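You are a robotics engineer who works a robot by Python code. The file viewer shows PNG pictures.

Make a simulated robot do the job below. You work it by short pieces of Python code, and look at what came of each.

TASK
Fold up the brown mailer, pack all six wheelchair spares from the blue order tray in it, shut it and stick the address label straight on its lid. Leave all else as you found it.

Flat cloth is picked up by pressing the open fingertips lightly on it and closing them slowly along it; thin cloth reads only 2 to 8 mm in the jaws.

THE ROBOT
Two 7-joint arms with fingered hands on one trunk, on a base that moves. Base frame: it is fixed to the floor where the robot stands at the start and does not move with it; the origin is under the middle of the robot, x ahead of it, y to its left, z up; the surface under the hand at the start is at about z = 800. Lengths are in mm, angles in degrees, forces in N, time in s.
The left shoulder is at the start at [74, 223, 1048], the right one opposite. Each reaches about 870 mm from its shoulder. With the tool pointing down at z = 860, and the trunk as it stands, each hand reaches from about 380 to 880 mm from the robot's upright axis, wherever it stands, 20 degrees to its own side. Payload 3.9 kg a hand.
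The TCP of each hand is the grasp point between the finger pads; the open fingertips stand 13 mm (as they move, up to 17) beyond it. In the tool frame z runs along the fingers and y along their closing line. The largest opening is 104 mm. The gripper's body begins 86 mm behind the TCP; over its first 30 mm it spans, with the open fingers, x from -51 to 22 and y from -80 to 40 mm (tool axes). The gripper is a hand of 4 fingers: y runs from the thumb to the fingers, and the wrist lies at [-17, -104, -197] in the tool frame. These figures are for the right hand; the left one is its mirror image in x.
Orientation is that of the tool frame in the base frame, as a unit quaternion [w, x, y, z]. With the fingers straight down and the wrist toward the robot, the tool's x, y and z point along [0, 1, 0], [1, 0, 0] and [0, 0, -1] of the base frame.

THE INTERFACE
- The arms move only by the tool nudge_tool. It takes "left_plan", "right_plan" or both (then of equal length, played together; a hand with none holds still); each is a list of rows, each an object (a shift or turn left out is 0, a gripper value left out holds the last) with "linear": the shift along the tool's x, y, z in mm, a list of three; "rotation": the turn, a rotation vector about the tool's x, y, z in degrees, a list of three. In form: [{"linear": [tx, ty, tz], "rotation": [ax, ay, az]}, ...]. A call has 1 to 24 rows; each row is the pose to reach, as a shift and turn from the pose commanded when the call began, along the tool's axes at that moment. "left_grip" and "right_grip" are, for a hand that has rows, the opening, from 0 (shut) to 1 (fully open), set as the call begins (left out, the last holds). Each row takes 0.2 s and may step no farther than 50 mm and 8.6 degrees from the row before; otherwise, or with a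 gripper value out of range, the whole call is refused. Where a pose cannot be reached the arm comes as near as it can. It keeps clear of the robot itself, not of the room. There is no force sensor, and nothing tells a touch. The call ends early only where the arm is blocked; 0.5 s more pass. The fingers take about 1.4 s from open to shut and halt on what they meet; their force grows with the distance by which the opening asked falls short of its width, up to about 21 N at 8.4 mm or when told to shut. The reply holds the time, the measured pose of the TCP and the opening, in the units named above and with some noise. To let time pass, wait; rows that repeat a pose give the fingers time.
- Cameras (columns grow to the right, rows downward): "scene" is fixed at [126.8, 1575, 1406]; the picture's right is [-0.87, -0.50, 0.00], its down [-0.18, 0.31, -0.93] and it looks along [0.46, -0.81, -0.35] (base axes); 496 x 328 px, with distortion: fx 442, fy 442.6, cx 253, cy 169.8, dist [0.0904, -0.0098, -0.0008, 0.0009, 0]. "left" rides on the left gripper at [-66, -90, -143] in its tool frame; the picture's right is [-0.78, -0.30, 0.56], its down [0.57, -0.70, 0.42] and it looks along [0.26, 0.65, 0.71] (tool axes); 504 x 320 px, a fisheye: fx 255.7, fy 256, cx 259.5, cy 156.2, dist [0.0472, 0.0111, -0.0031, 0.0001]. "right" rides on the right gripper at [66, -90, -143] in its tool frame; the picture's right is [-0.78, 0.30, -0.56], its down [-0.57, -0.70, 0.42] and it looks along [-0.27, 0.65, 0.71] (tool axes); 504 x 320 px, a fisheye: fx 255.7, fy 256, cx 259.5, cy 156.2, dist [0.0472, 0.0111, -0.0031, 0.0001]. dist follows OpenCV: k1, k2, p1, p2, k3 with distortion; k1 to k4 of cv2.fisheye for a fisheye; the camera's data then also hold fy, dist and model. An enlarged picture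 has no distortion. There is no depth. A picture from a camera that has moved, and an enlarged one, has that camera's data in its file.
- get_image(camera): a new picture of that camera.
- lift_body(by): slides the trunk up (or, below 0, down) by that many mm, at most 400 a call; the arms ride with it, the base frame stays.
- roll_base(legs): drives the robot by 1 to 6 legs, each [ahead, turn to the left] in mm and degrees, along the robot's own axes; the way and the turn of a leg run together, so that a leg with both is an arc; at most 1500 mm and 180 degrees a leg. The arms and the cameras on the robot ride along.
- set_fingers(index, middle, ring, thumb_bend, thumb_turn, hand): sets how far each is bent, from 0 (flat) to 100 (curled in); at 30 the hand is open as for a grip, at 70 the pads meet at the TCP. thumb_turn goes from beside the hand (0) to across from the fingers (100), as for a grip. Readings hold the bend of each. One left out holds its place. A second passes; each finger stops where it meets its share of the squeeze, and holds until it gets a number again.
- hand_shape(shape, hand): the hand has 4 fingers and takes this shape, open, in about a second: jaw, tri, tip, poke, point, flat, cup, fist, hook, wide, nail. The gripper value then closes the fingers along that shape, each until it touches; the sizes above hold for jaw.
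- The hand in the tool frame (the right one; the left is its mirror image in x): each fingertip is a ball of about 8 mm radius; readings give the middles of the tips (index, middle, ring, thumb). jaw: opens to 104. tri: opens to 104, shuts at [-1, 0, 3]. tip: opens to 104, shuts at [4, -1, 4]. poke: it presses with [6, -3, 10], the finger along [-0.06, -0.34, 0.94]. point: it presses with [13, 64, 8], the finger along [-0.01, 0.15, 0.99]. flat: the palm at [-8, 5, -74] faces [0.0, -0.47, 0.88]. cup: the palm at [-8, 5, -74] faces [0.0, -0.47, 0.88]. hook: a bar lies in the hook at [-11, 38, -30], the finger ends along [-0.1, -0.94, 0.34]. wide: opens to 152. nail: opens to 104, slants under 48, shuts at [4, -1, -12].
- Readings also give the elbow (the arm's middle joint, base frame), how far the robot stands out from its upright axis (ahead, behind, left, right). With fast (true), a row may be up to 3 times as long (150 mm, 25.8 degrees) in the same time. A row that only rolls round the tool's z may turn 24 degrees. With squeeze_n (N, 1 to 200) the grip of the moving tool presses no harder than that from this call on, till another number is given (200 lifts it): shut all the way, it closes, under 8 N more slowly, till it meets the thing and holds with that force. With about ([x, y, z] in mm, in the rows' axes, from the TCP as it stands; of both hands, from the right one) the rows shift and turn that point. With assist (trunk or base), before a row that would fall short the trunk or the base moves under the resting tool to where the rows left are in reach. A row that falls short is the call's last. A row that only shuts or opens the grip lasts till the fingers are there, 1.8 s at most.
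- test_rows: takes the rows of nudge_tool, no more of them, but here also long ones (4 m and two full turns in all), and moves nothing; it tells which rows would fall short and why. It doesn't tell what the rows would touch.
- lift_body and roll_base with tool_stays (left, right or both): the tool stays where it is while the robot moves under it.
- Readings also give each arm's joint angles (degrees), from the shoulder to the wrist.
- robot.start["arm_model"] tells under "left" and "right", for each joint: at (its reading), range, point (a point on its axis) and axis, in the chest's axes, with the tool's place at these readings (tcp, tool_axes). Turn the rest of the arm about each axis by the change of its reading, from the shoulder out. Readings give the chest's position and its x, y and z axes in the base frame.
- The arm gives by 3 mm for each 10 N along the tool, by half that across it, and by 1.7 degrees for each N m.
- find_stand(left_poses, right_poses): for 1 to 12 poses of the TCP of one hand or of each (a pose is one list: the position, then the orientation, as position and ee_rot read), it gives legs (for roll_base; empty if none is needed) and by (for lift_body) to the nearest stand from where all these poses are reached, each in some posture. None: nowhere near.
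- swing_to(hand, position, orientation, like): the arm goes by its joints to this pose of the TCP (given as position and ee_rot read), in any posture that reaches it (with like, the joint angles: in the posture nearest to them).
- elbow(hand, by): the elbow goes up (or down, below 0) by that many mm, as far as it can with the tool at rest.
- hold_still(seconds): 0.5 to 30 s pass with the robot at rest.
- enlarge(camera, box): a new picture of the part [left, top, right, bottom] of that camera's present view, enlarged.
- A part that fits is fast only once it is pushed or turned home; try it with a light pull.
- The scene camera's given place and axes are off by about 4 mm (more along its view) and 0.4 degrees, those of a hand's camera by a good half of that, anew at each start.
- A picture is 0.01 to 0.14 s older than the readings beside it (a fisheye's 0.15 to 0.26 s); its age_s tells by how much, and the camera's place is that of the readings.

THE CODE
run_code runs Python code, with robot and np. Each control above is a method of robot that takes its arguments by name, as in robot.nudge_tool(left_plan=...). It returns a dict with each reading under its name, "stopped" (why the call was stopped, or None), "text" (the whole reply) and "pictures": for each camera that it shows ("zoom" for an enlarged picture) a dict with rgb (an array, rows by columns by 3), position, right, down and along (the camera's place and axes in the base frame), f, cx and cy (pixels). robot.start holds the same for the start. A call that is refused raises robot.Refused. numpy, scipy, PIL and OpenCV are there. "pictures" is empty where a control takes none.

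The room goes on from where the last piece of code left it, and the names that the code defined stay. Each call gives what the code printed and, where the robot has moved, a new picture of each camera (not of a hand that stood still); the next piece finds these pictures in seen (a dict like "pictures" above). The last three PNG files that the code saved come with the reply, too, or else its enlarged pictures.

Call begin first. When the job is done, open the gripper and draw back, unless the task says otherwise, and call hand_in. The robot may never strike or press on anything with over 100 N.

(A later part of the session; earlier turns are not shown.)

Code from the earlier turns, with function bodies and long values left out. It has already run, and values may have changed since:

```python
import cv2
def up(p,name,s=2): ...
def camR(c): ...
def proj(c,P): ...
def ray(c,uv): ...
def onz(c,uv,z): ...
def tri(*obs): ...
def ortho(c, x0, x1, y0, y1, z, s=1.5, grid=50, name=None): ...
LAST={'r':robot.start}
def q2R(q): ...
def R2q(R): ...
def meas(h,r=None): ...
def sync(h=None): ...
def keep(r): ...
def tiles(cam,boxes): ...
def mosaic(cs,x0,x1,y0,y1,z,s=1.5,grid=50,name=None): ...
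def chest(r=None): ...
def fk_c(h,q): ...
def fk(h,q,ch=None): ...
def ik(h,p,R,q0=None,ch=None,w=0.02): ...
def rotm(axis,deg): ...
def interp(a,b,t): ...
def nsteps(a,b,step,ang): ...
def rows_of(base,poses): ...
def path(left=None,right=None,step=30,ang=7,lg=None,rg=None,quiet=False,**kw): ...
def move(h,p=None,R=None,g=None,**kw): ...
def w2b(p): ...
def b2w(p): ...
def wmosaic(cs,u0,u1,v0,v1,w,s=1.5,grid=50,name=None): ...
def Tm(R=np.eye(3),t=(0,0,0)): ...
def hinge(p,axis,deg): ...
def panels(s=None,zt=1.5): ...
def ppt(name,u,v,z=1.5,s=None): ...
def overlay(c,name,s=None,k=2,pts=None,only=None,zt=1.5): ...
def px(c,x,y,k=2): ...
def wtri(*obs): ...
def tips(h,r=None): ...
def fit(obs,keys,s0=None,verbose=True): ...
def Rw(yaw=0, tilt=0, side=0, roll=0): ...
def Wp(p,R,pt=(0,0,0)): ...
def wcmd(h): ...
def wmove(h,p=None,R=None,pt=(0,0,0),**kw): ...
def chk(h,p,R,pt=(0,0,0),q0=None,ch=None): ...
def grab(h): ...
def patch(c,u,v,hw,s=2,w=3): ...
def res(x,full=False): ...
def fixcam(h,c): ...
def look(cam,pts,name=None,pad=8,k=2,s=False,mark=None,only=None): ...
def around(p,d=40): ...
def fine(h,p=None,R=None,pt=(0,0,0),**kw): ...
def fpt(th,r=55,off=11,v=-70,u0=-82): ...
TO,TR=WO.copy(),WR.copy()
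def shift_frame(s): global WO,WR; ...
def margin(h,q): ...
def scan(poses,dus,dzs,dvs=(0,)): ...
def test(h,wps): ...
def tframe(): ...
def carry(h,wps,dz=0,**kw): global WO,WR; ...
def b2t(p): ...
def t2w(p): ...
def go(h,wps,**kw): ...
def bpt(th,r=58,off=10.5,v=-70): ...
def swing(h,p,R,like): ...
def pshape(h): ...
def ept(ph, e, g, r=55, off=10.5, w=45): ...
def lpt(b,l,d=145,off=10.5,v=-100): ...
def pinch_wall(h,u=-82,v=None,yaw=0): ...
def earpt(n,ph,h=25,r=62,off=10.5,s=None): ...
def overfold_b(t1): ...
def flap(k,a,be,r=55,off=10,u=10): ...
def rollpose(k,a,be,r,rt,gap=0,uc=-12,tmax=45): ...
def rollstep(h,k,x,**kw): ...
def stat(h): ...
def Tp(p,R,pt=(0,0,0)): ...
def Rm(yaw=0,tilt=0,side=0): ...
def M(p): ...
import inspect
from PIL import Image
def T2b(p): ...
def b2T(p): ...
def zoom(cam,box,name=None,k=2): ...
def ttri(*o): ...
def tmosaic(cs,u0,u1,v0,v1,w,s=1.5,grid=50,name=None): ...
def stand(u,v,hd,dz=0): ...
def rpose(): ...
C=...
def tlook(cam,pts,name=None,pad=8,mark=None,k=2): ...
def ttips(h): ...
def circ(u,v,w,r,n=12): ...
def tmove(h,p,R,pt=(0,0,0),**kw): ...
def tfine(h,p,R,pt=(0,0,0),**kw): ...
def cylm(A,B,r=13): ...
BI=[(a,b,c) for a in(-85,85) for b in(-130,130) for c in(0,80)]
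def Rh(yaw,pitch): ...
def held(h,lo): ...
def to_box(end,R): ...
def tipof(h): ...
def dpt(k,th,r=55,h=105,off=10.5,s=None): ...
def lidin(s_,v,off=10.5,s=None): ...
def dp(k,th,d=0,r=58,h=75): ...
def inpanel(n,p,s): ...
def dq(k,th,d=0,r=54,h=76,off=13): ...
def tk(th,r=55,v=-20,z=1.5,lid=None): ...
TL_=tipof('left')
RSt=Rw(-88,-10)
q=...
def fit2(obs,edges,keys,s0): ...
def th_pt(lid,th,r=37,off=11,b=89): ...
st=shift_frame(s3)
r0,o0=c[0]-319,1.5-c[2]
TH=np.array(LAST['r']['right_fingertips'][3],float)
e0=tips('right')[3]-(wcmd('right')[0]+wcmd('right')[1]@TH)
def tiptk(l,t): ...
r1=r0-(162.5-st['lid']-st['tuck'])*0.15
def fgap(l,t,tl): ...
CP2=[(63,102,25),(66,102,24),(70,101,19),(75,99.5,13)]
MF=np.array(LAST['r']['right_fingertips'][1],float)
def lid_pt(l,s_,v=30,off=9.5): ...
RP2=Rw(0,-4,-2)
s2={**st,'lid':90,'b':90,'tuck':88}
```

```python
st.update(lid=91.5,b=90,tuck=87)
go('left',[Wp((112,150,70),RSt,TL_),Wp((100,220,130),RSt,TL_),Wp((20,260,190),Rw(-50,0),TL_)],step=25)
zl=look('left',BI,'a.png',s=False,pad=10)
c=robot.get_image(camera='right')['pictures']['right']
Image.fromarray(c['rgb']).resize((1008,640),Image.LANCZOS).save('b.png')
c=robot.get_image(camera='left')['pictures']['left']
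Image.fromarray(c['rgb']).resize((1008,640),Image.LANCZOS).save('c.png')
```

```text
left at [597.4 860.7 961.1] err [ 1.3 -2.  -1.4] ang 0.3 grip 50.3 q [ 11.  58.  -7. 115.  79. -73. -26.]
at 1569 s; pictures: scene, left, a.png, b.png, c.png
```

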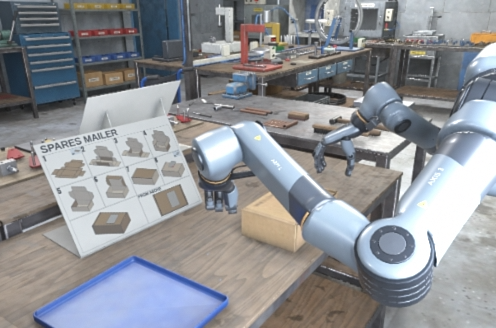

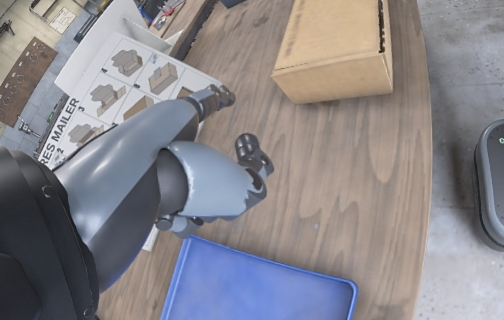

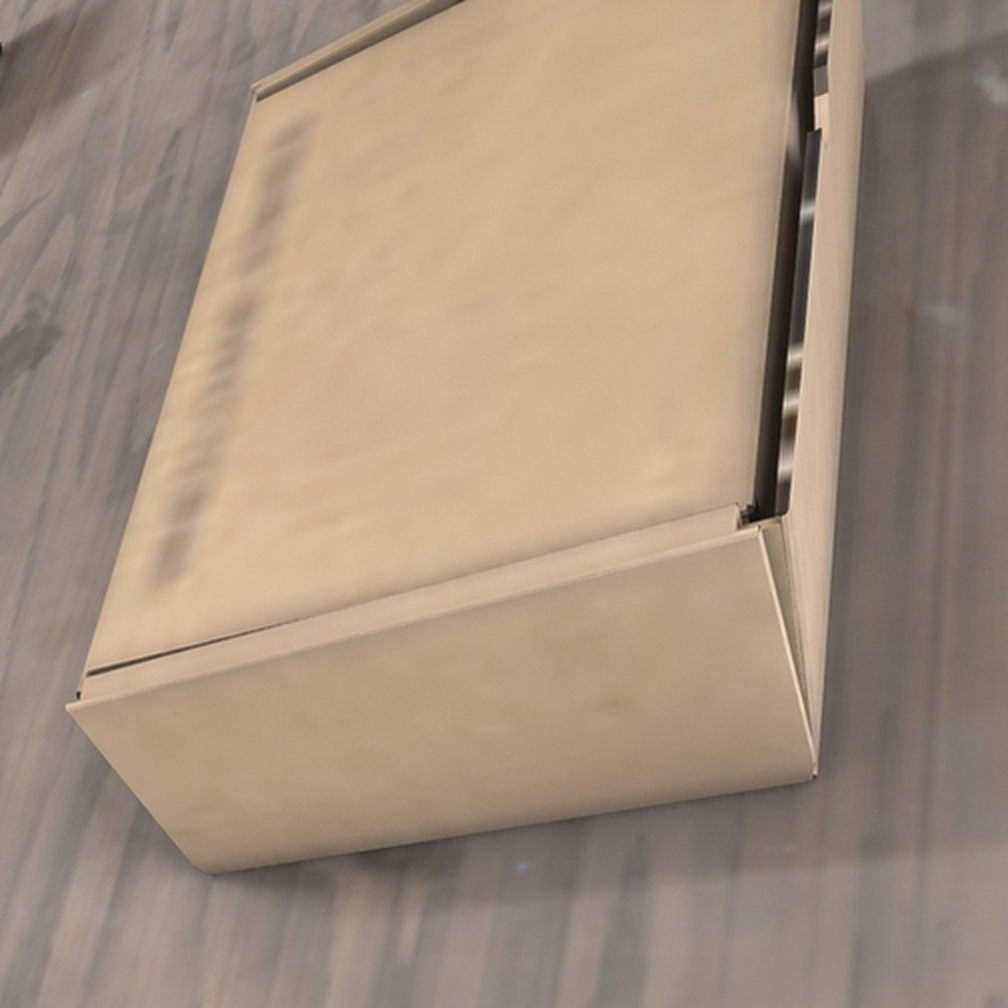

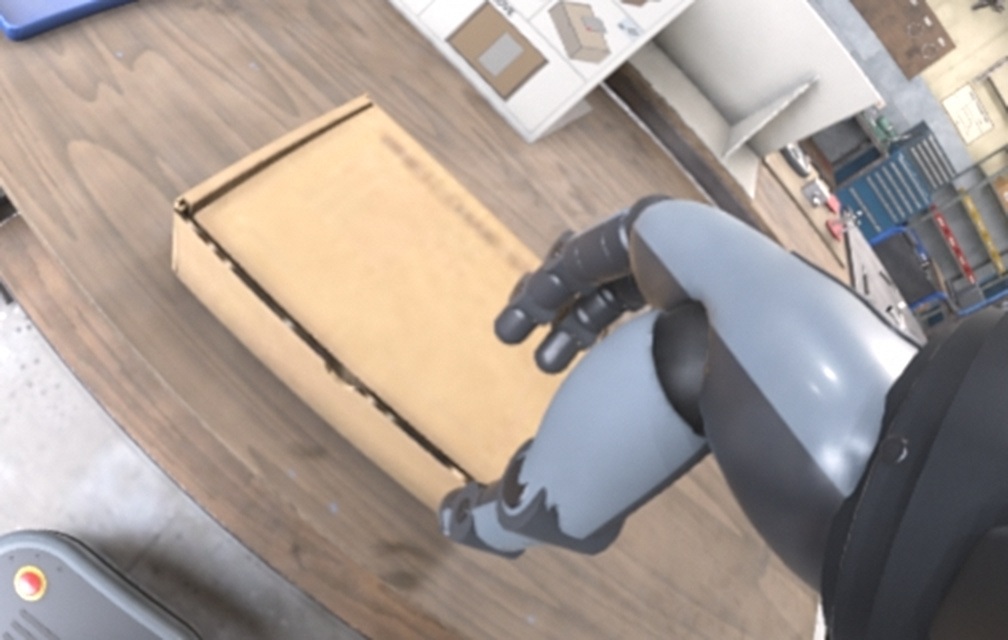

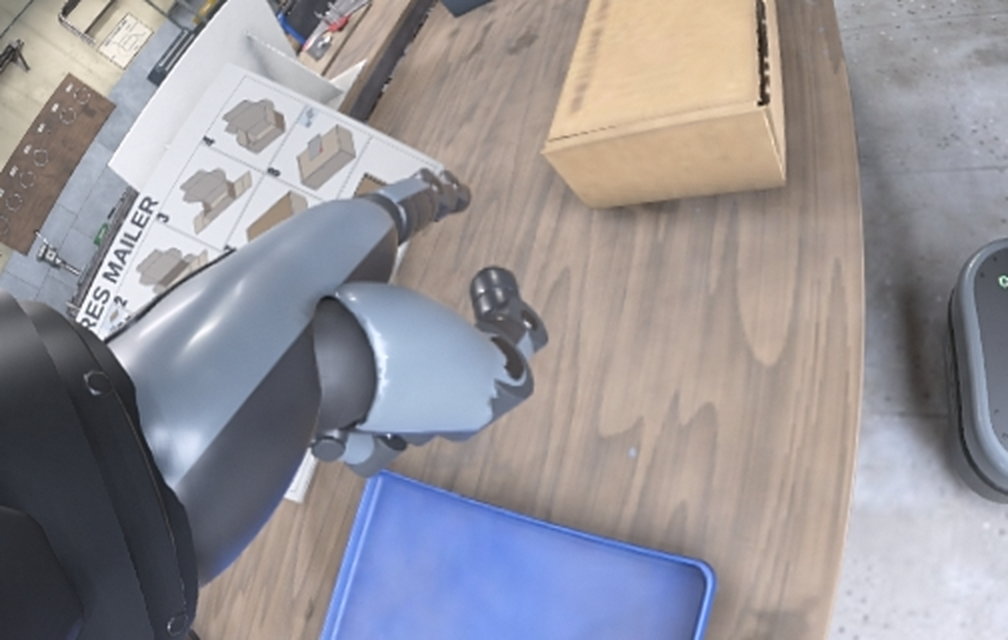

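```python
go('right',[Wp((40,-20,190),Rw(10,15)),Wp((130,30,190),Rw(5,30))],step=35)
c=robot.get_image(camera='right')['pictures']['right']
Image.fromarray(c['rgb']).resize((1008,640),Image.LANCZOS).save('a.png')
zb1=tlook('right',[(335,138,0),(335,350,0),(375,138,130),(375,350,130)],'b.png',pad=5)
zb2=tlook('right',[(365,138,100),(365,350,100),(405,138,220),(405,350,220)],'c.png',pad=5)
```

```text
right at [726.  535.5 991.1] err [-0.7  2.1  1.4] ang 0.3 grip 60.0 q [ 32.  26. -47. 101. -17. -65.  66.]
at 1571 s; pictures: scene, right, a.png, b.png, c.png
```

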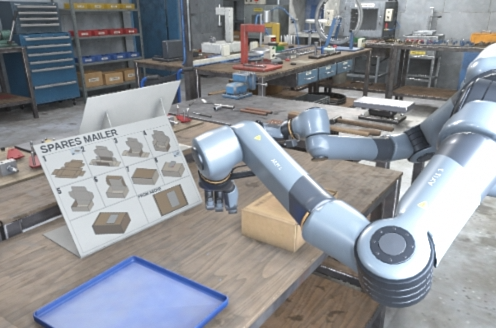

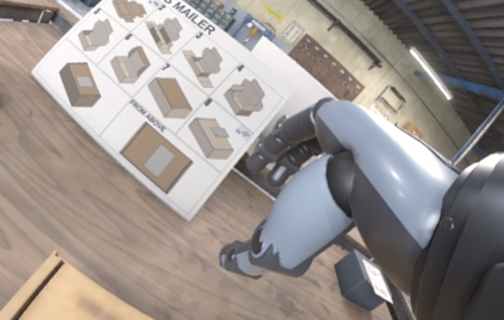

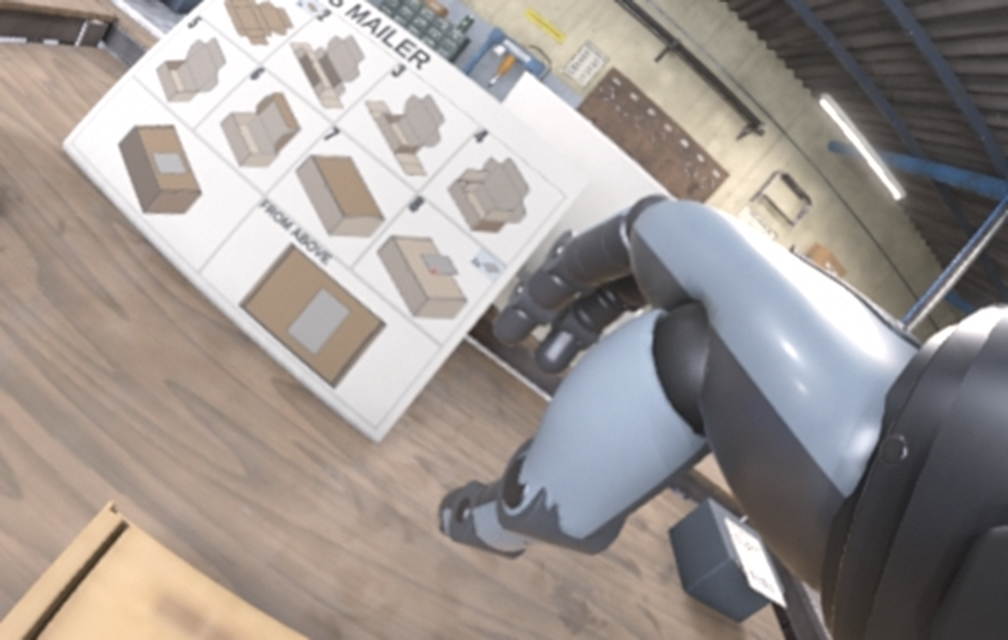

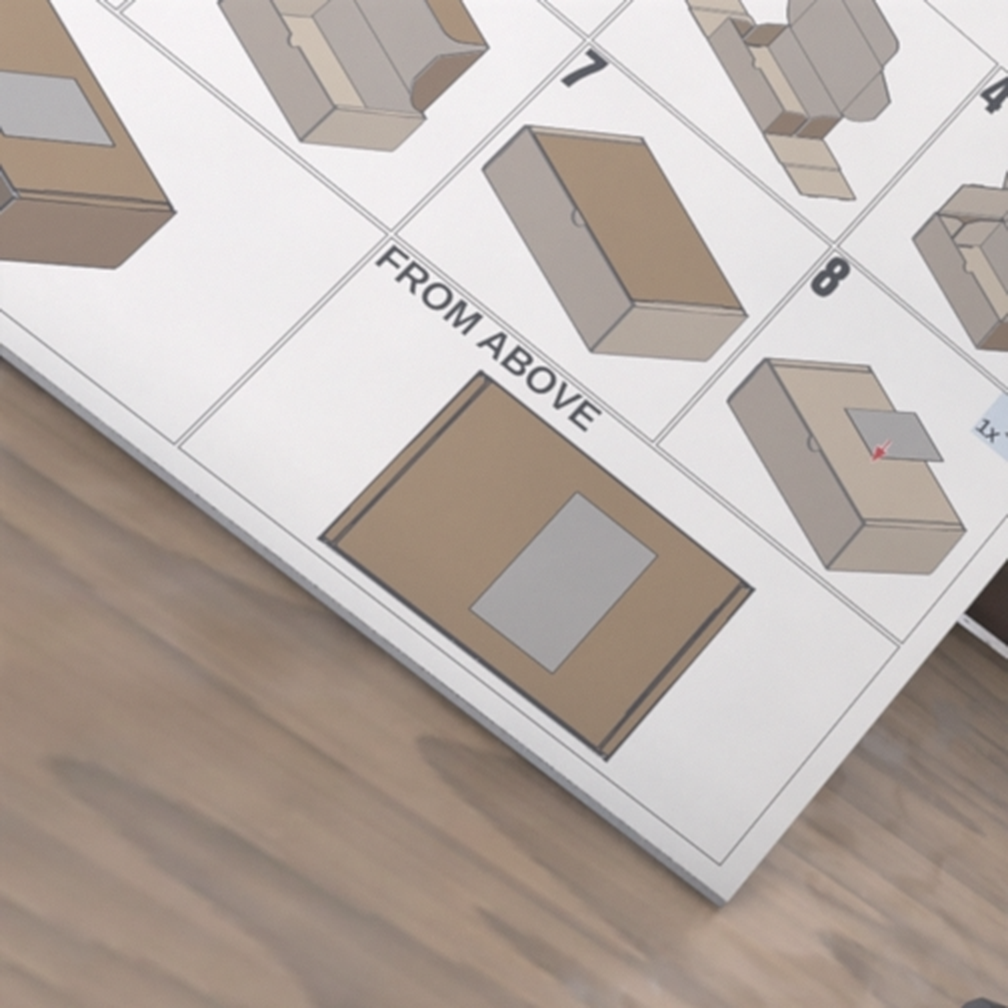

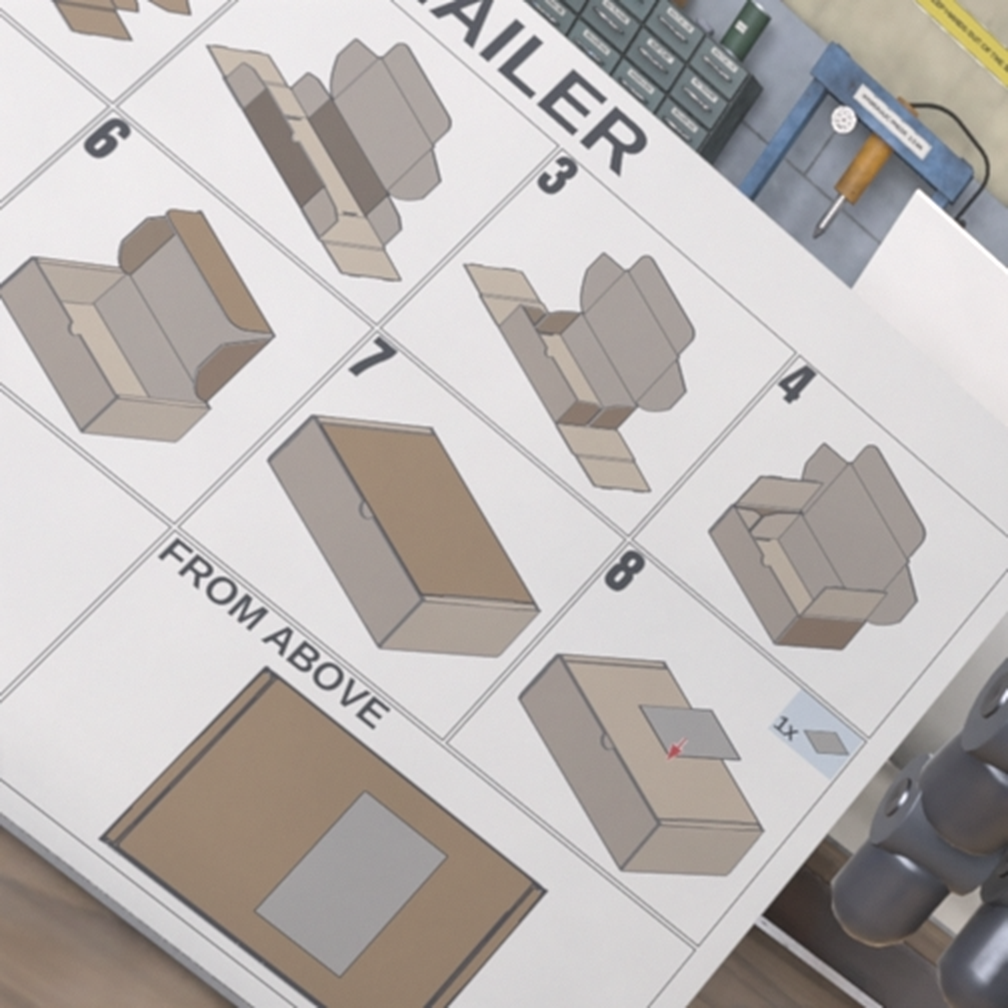

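```python
H=cv2.getPerspectiveTransform(np.float32([[482,371],[755,589],[607,762],[318,538]]),np.float32([[83.5,130],[83.5,-130],[-83.5,-130],[-83.5,130]]))
L=cv2.perspectiveTransform(np.float32([[[577,491],[658,555],[553,673],[471,609]]]),H)[0]; print(L,L.mean(0))
go('right',[Tp((150,-100,200),Rw(-5,25)),Tp((190,-330,170),Rw(-15,25))],step=40)
c=robot.get_image(camera='right')['pictures']['right']
Image.fromarray(c['rgb']).resize((1008,640),Image.LANCZOS).save('a.png')
DB=[(a,b,c) for a in(360,560) for b in(-400,-240) for c in(0,90)]
d1=tlook('right',DB,'b.png',pad=5)
d2=tlook('scene',DB,'c.png',pad=5)
print(b2T(d1['position']))
```

```text
[[ 57.6  18.6]
 [ 57.8 -58. ]
 [-57.3 -57.9]
 [-57.2  16.9]] [  0.2 -20.1]
right at [717.3  74.4 969.7] err [3.8 2.6 0. ] ang 0.7 grip 60.0 q [  8.  59. -14.  94.  13. -40.  55.]
[  73.1 -230.1  266. ]
at 1574 s; pictures: scene, right, a.png, b.png, c.png
```

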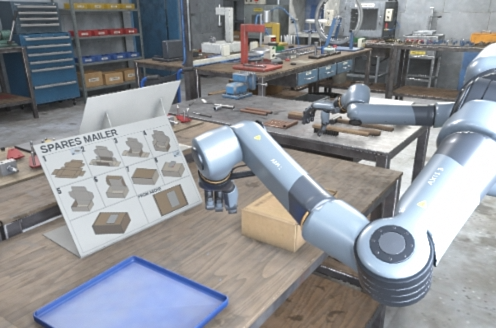

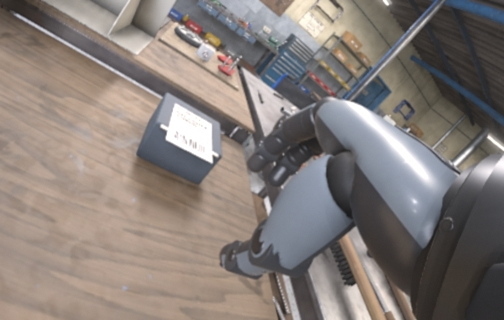

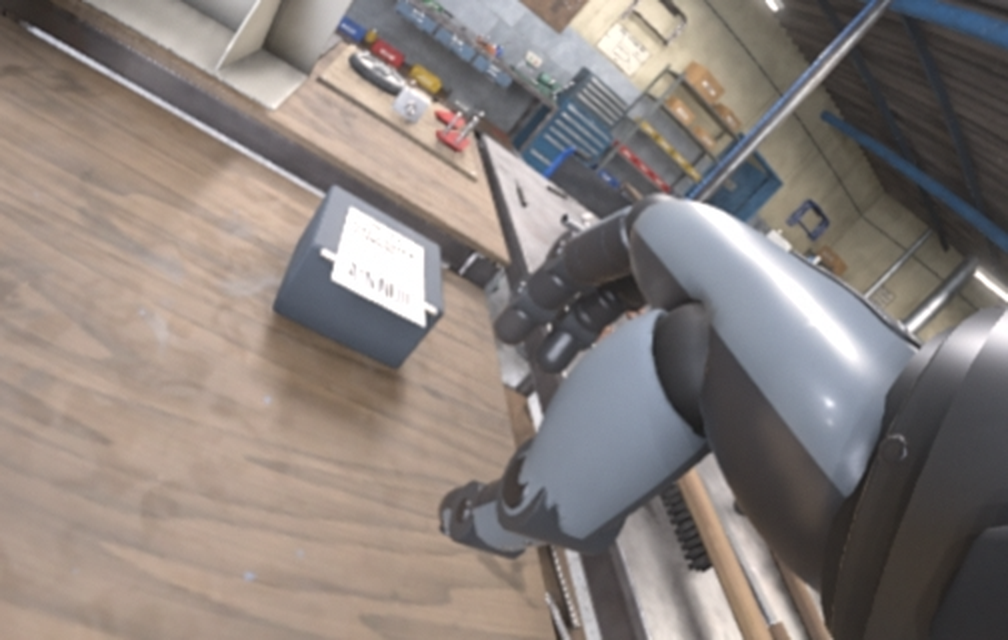

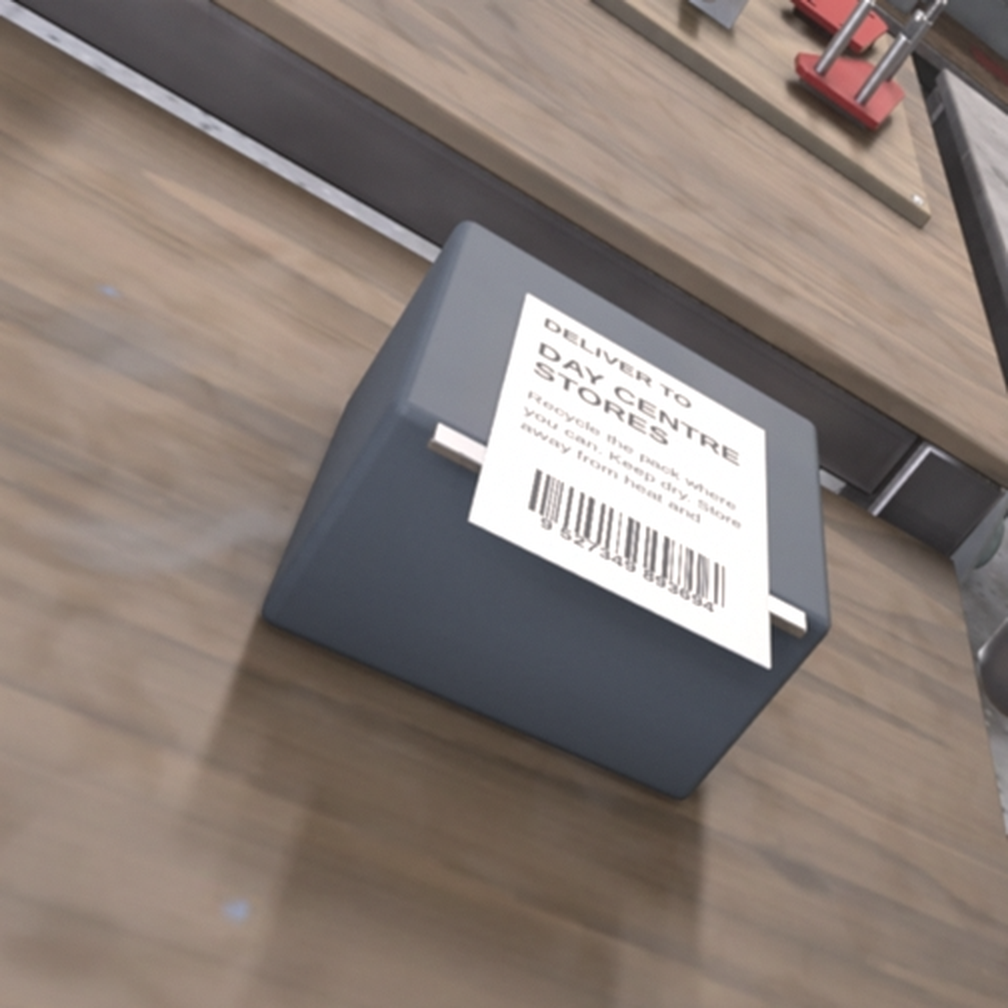

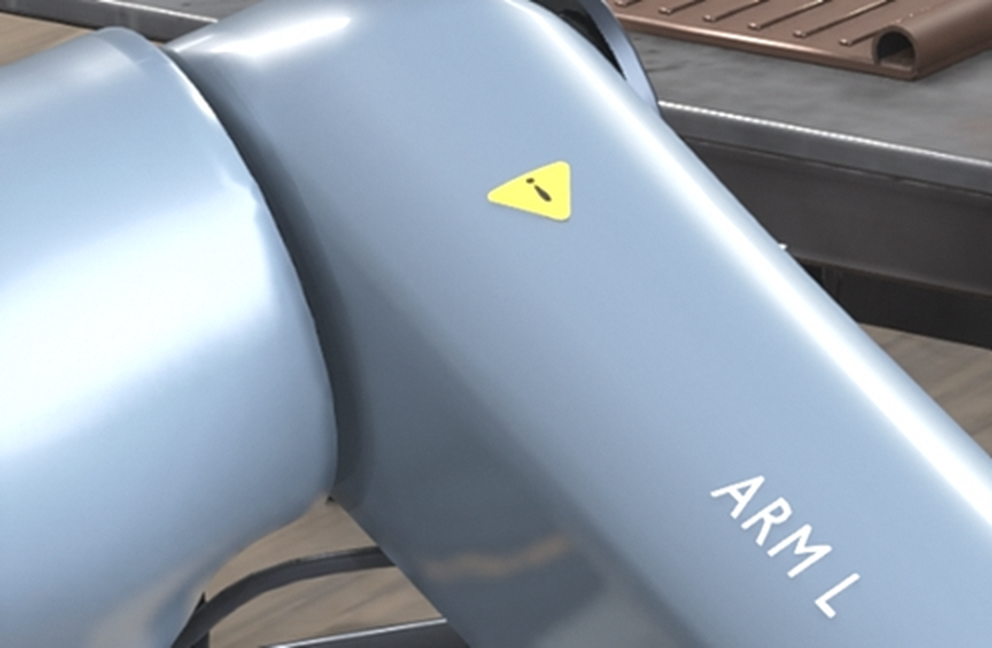

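```python
go('left',[Tp((-60,470,230),Rw(-20,0))],step=40)
d2=tlook('scene',DB,'a.png',pad=5)
go('right',[Tp((270,-460,200),Rw(5,20))],step=40)
d3=tlook('right',DB,'b.png',pad=5); print(b2T(d3['position']))
go('right',[Tp((300,-230,170),Rw(-45,25))],step=40)
d4=tlook('right',DB,'c.png',pad=5); print(b2T(d4['position']))
```

```text
left at [ 543.3  890.6 1028.7] err [ 2.  -1.4 -1. ] ang 0.3 grip 50.3 q [ -6.  62.  10. 135.  65. -75.  10.]
Traceback (most recent call last):
  File "code178", line 3, in <module>
    go('right',[Tp((270,-460,200),Rw(5,20))],step=40)
    ~~^^^^^^^^^^^^^^^^^^^^^^^^^^^^^^^^^^^^^^^^^^^^^^^
  File "code38", line 4, in go
    if 'every row is in reach' not in r['text']: raise RuntimeError(r['text'])
                                                 ^^^^^^^^^^^^^^^^^^^^^^^^^^^^^
RuntimeError: right hand would fall short: row 1 (row 1: the arm is stretched; short by 5.0 mm and 0.0 degrees; the last pose is in reach with the trunk moved by -50.0 mm; with assist the robot looks for a place from which the rows are in reach)
right fingertips at the last pose, as now bent (base frame): [[821.0, -55.0, 1008.0], [821.0, -76.0, 1008.0], [820.0, -98.0, 1011.0], [750.0, -64.0, 984.0]]
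at 1575 s; pictures: scene, left, a.png
```

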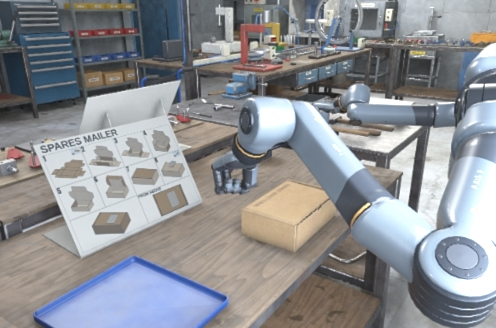

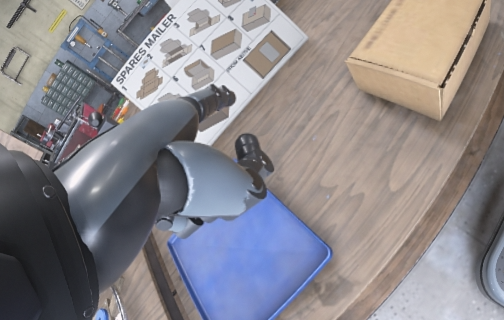

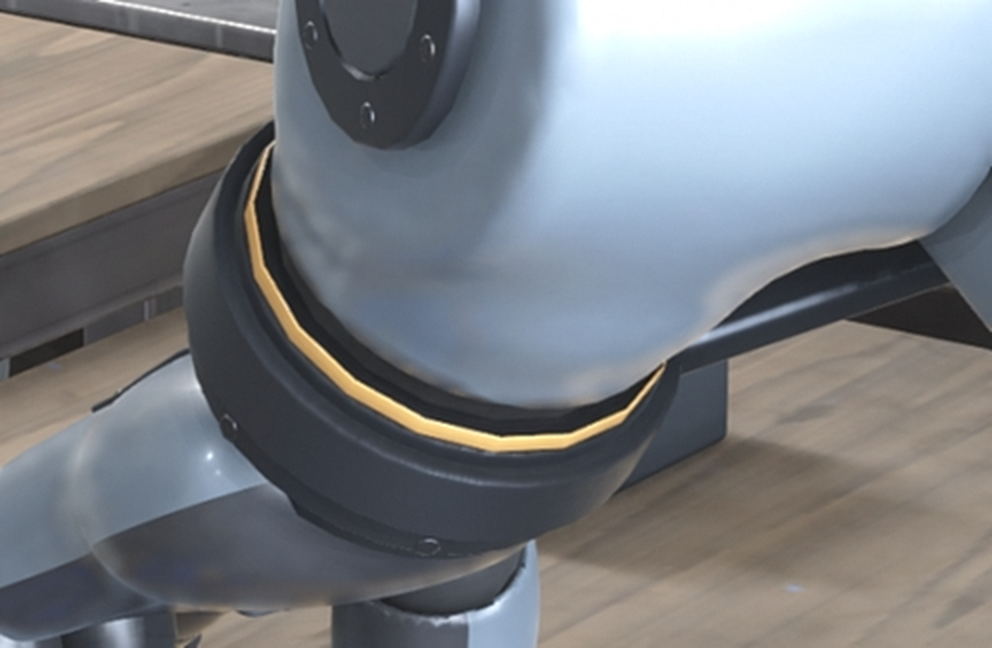

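```python
go('left',[Tp((-90,560,110),Rw(-5,0))],step=40)
d2=tlook('scene',DB,'a.png',pad=5)
go('right',[Tp((240,-460,200),Rw(0,25))],step=40)
d3=tlook('right',DB,'b.png',pad=5); print(b2T(d3['position']))
go('right',[Tp((290,-250,180),Rw(-45,25))],step=40)
d4=tlook('right',DB,'c.png',pad=5); print(b2T(d4['position']))
```

```text
left at [519.9 983.5 908.3] err [-0.2 -1.  -1.4] ang 0.5 grip 50.3 q [-22.  52.  10. 126.  50. -61.   6.]
right at [754.4 -61.5 998.5] err [ 3.6  0.9 -1.2] ang 0.6 grip 60.0 q [ 34.  72. -30.  58.  94. -26. -18.]
[ 100.7 -395.3  293.4]
right at [824.3 144.6 980.2] err [3.6 2.8 0.5] ang 0.3 grip 60.0 q [ 42.  37. -31.  62.  -9. -69.  79.]
[ 236.7 -100.7  273.4]
at 1580 s; pictures: scene, right, left, a.png, b.png, c.png
```

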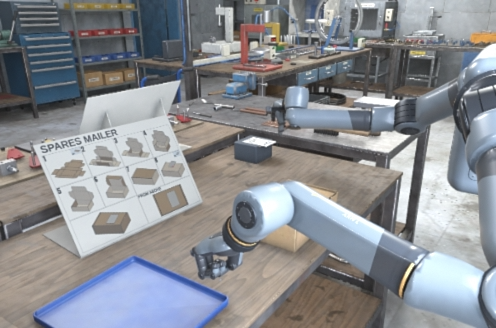

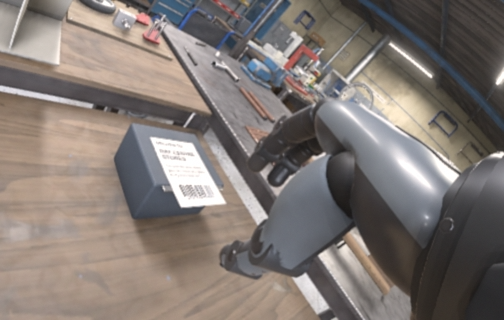

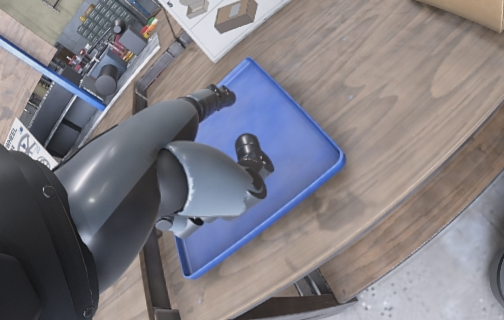

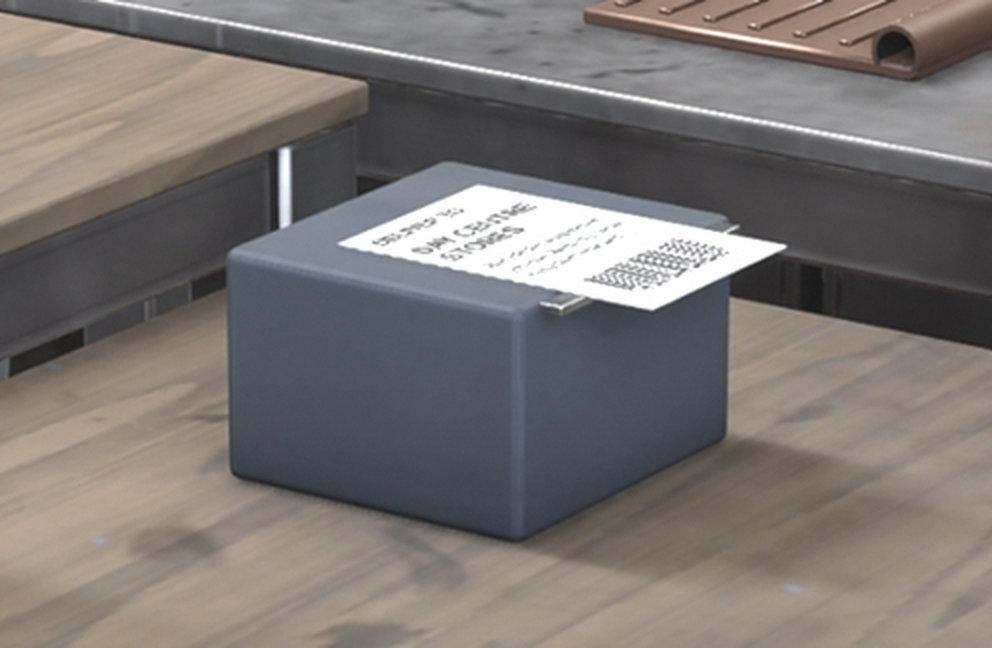

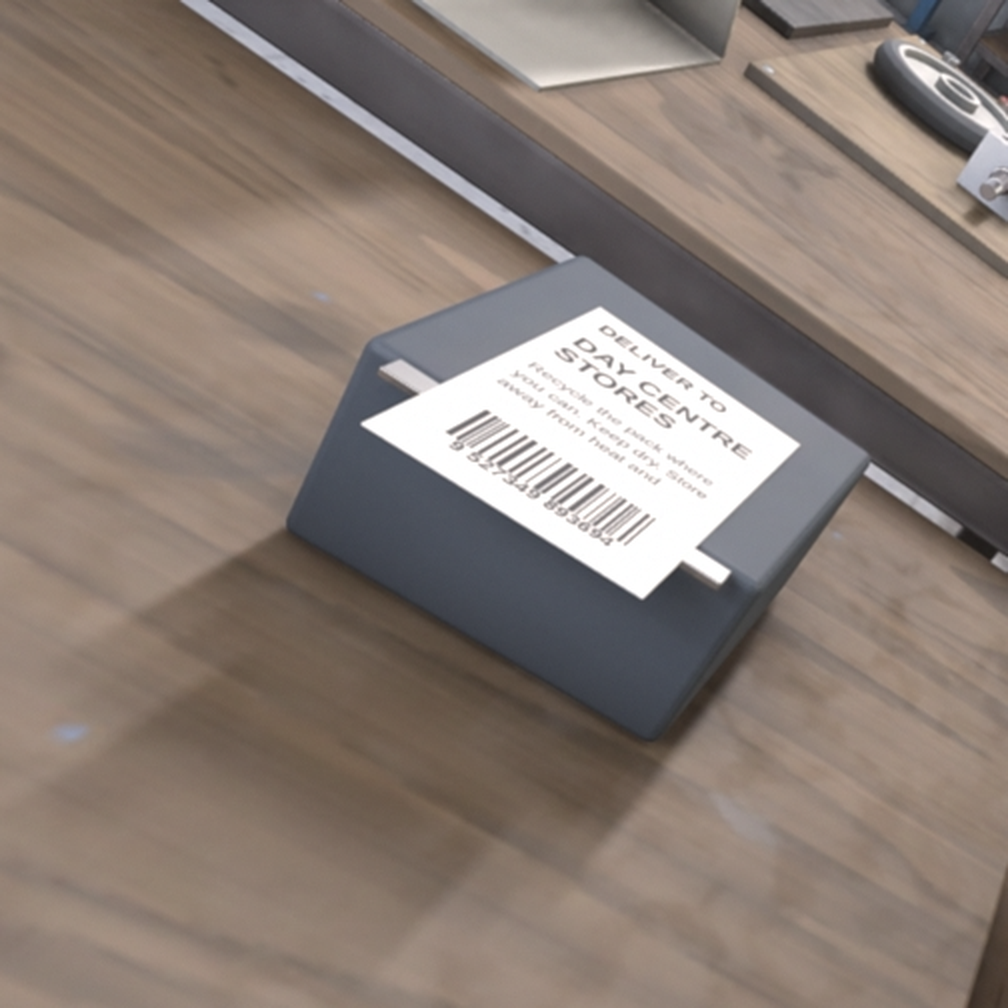

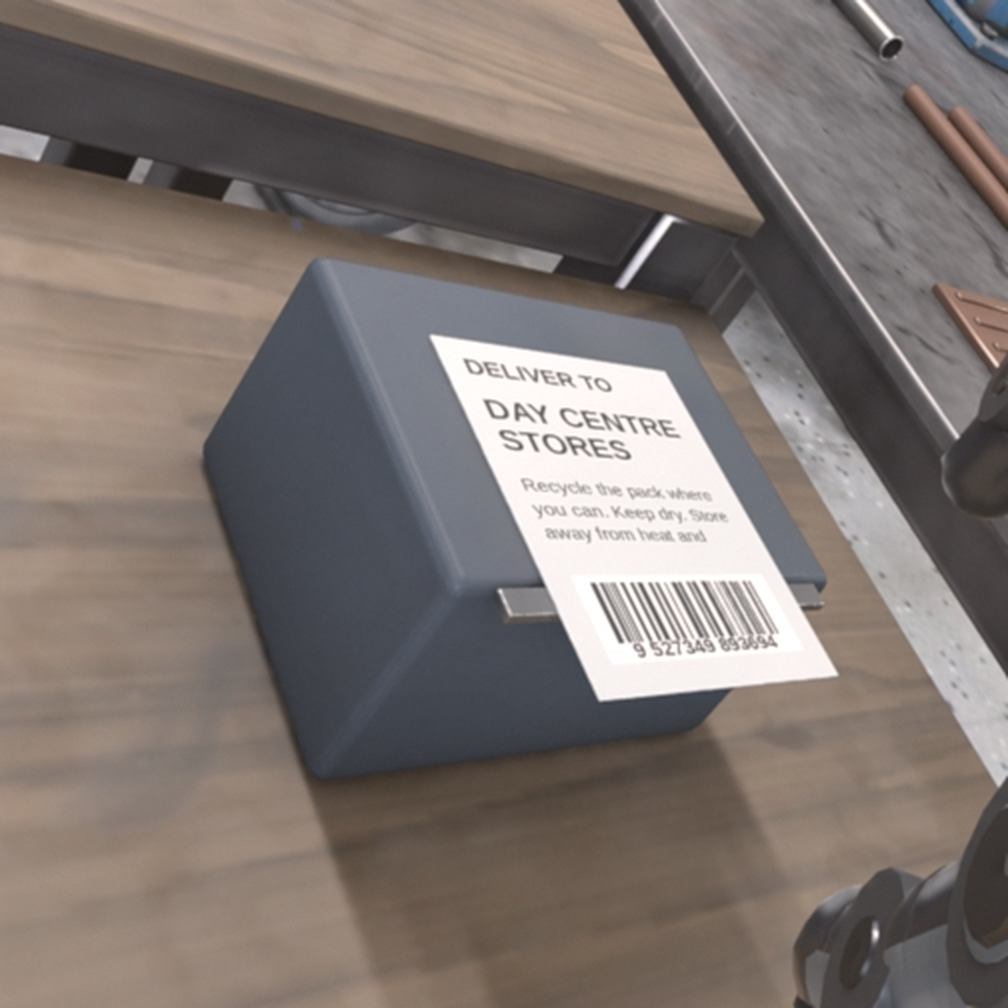

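```python
LC={}
for n,o in dict(FL=[(d1,527,294),(d2,338,244),(d3,599,307),(d4,431,335)],FR=[(d1,764,429),(d2,477,185),(d3,799,444),(d4,664,372)],
   NR=[(d1,770,668),(d2,787,245),(d3,642,599),(d4,837,676)],NL=[(d1,469,520),(d2,654,309),(d3,361,425),(d4,600,701)],
   barL=[(d1,437,440),(d2,556,309),(d3,379,368),(d4,507,617)],barR=[(d1,805,628),(d3,720,582),(d4,824,603)],
   dispNL=[(d1,266,615),(d2,519,538),(d3,289,527),(d4,315,776)],dispNR=[(d1,685,797),(d2,724,438),(d3,653,740),(d4,697,727)]).items():
    P,e=ttri(*[px(*a) for a in o]); LC[n]=P; print(n,P,e)
ctr=(LC['FL']+LC['FR']+LC['NL']+LC['NR'])/4; dl=(LC['FL']+LC['FR']-LC['NL']-LC['NR'])/2; dw=(LC['FL']-LC['FR']+LC['NL']-LC['NR'])/2
print(ctr,np.linalg.norm(dl),np.linalg.norm(dw),np.degrees(np.arctan2(dl[1],dl[0])),np.degrees(np.arctan2(-dw[0],dw[1])),dl,dw)
print(rpose(),[b2T(x).round() for x in fk('right',LAST['r']['right_joint angles'],None)[2]])
```

```text
FL [ 478.2 -279.2   75.9] [2.1 1.4 1.1 1.1]
FR [ 478.8 -354.4   76.3] [2.4 1.6 0.9 1.7]
NR [ 365.2 -355.8   76.1] [2.3 1.1 0.6 1.8]
NL [ 364.4 -280.4   75.8] [2.3 1.2 0.6 1.4]
barL [ 389.9 -268.3   74.2] [3.3 1.5 1.3 1.9]
barR [ 388.9 -366.7   76.8] [1.7 0.4 2. ]
dispNL [ 398.5 -260.     2.7] [2.8 1.  0.5 1.8]
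dispNR [ 399.5 -376.4    2.5] [3.  2.2 1.2 2.2]
[ 421.7 -317.4   76. ] 113.70753053338201 75.30406695524486 0.6550683193109139 0.5326147462205064 [113.7   1.3   0.1] [-0.7 75.3 -0.3]
(array([-502.9,  117.8]), 5.4) [array([-419.,  -31.,  435.]), array([-399.,  -98.,  440.]), array([-340., -138.,  391.]), array([-182., -212.,  285.]), array([ -72., -193.,  264.]), array([ 155., -135.,  313.]), array([ 190., -169.,  287.])]
at 1580 s; pictures: none, as the robot has not moved
```

```python
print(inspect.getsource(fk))
o=fk('right',[28,45,-61,124,-46,-78,88],None); print('axis6 then',TR.T@o[3][5], 'axis5',TR.T@o[3][4])
q=LAST['r']['right_joint angles']; o=fk('right',q,None); print('now',TR.T@o[3][5],[b2T(x).round() for x in o[2]])
def show(h,p,R,q0,ch,tag=''):
    q,e1,e2=ik(h,p,R,q0=q0,ch=ch); o=fk(h,q,ch)
    print(tag,'q',np.round(q),'err %.0f'%(e1+3*e2),'elbow',b2T(o[2][3]).round(),'wrist',b2T(o[2][5]).round(),'ax6',(TR.T@o[3][5]).round(2)); return q
c,C=chest()
for du,dz in [(0,-150),(30,-100),(30,-150),(30,-200)]:
    ch=(c+C@[du,0,dz],C)
    for yw in (0,-10,-20):
        for q0 in ([30,30,-30,60,-20,-20,60],[40,70,-70,50,90,20,-20]):
            show('right',*Tp((381,-317,76),Rw(yw,58)),q0,ch,(du,dz,yw))
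Wc=b2T(fk('right',LAST['r']['right_joint angles'],None)[2][5])
zs=tlook('scene',[Wc+d for d in [(200,0,120),(-200,0,-120),(0,150,0),(0,-150,0),(200,-100,-160)]],'a.png',mark=[Wc+k*(TR.T@o[3][5]) for k in (-100,-50,0,50)])
```

```text
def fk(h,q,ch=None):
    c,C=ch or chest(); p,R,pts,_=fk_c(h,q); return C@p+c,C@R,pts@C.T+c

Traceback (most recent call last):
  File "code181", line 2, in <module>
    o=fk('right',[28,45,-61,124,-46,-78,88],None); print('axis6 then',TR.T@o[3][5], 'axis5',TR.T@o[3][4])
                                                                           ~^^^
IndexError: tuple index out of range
at 1580 s; pictures: none, as the robot has not moved
```

```python
import datetime, inspect
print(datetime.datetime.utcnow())
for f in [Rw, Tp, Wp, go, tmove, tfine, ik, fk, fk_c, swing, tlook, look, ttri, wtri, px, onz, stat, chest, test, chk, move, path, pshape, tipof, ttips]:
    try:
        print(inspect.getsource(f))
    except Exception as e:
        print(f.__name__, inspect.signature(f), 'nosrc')
print(rpose())
stat()
```

```text
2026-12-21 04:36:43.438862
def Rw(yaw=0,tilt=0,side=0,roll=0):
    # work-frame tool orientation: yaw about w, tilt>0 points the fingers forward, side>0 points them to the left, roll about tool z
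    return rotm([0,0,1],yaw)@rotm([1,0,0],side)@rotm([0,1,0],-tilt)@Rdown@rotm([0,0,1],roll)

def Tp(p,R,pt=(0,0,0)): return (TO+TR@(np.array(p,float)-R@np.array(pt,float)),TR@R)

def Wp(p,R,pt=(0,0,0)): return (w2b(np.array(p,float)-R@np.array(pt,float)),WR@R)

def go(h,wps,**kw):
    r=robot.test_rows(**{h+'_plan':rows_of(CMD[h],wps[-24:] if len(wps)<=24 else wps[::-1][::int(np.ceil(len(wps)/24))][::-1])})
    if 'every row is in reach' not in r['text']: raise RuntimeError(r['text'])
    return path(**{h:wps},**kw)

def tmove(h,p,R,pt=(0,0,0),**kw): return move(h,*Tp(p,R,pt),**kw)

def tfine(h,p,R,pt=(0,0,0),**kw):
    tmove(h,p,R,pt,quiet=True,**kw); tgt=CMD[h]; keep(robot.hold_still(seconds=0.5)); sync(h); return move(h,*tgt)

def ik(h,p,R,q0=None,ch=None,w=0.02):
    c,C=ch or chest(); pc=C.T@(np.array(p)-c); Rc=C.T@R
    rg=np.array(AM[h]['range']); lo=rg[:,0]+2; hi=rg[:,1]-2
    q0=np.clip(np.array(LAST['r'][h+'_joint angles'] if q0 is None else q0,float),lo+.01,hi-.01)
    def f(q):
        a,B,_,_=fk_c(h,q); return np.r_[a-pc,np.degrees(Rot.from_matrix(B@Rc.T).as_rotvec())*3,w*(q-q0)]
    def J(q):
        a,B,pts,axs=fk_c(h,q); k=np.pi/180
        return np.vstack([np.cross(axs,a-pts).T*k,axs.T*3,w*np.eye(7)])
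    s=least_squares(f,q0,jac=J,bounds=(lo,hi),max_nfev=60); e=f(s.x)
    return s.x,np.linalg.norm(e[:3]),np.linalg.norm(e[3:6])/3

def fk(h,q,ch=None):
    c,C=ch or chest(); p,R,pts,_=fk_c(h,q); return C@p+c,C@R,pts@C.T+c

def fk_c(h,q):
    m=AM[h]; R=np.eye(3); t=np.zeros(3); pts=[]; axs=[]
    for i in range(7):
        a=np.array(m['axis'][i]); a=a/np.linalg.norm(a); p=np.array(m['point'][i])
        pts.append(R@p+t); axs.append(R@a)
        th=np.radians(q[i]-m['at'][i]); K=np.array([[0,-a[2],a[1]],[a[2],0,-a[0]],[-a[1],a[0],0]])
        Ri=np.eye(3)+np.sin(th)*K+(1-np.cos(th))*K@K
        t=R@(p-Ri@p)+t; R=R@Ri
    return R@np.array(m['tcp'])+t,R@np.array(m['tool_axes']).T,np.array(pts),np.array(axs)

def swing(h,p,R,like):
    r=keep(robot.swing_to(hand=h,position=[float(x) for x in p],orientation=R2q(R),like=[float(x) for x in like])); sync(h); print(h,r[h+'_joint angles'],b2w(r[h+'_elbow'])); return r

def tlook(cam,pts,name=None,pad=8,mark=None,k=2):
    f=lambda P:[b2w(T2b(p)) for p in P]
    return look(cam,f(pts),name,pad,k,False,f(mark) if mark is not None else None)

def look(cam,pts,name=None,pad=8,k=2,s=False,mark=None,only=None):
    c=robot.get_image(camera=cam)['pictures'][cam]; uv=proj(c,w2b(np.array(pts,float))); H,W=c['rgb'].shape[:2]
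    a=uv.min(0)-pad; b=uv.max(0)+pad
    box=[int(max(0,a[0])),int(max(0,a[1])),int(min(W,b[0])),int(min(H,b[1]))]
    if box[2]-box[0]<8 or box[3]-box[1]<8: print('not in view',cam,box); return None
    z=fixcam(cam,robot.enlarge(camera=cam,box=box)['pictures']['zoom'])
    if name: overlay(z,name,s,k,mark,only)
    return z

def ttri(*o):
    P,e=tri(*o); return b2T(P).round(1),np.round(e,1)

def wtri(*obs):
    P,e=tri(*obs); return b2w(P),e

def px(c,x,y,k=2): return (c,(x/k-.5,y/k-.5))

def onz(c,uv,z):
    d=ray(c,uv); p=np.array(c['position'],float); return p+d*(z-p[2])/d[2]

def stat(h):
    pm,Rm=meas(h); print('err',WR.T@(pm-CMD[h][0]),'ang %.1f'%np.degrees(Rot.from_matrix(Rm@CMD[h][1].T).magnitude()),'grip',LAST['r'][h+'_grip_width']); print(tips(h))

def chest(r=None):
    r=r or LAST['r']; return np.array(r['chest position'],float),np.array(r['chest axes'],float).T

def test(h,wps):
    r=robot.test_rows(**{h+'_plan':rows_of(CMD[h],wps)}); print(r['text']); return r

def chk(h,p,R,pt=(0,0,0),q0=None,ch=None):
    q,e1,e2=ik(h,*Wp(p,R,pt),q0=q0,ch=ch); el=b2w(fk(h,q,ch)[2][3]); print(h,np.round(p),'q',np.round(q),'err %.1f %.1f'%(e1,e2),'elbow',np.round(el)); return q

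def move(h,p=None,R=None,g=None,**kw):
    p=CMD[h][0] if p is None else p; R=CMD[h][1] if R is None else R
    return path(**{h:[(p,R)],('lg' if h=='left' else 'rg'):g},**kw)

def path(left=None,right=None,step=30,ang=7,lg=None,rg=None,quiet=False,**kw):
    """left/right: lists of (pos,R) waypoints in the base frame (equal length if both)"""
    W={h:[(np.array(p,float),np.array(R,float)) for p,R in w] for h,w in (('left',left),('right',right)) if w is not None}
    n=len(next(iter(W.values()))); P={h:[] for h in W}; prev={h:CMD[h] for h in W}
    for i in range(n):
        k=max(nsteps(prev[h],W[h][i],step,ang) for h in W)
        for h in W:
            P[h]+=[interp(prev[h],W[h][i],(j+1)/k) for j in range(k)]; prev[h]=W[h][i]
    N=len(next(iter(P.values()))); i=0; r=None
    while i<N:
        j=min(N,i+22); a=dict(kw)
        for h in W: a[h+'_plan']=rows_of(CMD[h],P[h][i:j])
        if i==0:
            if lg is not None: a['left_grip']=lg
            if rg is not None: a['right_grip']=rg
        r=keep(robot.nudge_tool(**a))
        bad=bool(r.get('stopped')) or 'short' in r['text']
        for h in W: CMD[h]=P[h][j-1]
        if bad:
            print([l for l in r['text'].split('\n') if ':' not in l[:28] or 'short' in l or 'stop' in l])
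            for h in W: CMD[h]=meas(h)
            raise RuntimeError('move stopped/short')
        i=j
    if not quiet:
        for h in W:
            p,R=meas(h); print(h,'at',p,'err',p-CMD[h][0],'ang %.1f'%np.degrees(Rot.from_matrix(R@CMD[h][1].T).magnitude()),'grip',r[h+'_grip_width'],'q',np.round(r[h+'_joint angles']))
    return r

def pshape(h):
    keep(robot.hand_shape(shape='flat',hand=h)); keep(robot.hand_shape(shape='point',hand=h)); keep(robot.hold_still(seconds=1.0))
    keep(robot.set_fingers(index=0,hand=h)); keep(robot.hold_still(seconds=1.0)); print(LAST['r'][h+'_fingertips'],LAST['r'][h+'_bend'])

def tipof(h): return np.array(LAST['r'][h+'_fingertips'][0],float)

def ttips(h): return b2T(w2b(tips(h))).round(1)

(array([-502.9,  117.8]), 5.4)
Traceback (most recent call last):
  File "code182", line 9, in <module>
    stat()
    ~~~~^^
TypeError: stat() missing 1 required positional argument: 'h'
at 1580 s; pictures: none, as the robot has not moved
```

```python
from PIL import Image
r=keep(robot.hold_still(seconds=0.5))
print(r['text'])
for cam in ['scene','left','right']:
    c=robot.get_image(camera=cam)['pictures'][cam]
    Image.fromarray(c['rgb']).resize((c['rgb'].shape[1]*2,c['rgb'].shape[0]*2),Image.LANCZOS).save(f'/tmp/v_{cam}.png')
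print(LC, DB)
```

```text
t: 1580.6
left_position: [520.6, 983.2, 909.2]
left_ee_rot: [0.0, 0.77, 0.638, 0.002]
left_grip_width: 50.3
left_shape: fingers
left_bend: [0.0, 100.0, 100.0, 100.0, 87.0]
left_fingertips: [[-17.7, 94.8, -23.9], [10.8, -7.6, -55.1], [29.8, -9.5, -61.2], [-18.0, 29.8, -25.8]]
left_joint angles: [-22.3, 52.2, 10.2, 126.0, 50.1, -61.3, 6.4]
left_elbow: [72.3, 1035.8, 1070.1]
right_position: [824.7, 142.6, 978.6]
right_ee_rot: [0.203, 0.918, 0.331, 0.073]
right_grip_width: 60.0
right_shape: jaw
right_bend: [47.0, 47.0, 47.0, 47.0, 99.0]
right_fingertips: [[10.7, 37.0, 4.4], [-11.0, 37.0, 3.4], [-32.8, 37.7, 1.0], [-0.5, -37.7, 3.2]]
right_joint angles: [42.3, 36.7, -31.4, 62.2, -9.5, -69.0, 79.4]
right_elbow: [353.0, 223.4, 1084.4]
trunk travel left (down, up): [-689.0, 251.0]
robot x, y, heading: [66.7, 583.9, -0.1]
stands out: [804.0, 241.0, 529.0, 497.0]
chest position: [67.3, 581.2, 1234.9]
chest axes: [[1.0, -0.0061, -0.0003], [0.0061, 1.0, -0.0004], [0.0003, 0.0004, 1.0]]
{'FL': array([ 478.2, -279.2,   75.9]), 'FR': array([ 478.8, -354.4,   76.3]), 'NR': array([ 365.2, -355.8,   76.1]), 'NL': array([ 364.4, -280.4,   75.8]), 'barL': array([ 389.9, -268.3,   74.2]), 'barR': array([ 388.9, -366.7,   76.8]), 'dispNL': array([ 398.5, -260. ,    2.7]), 'dispNR': array([ 399.5, -376.4,    2.5])} [(360, -400, 0), (360, -400, 90), (360, -240, 0), (360, -240, 90), (560, -400, 0), (560, -400, 90), (560, -240, 0), (560, -240, 90)]
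at 1581 s; pictures: scene, v_scene.png, v_left.png, v_right.png
```

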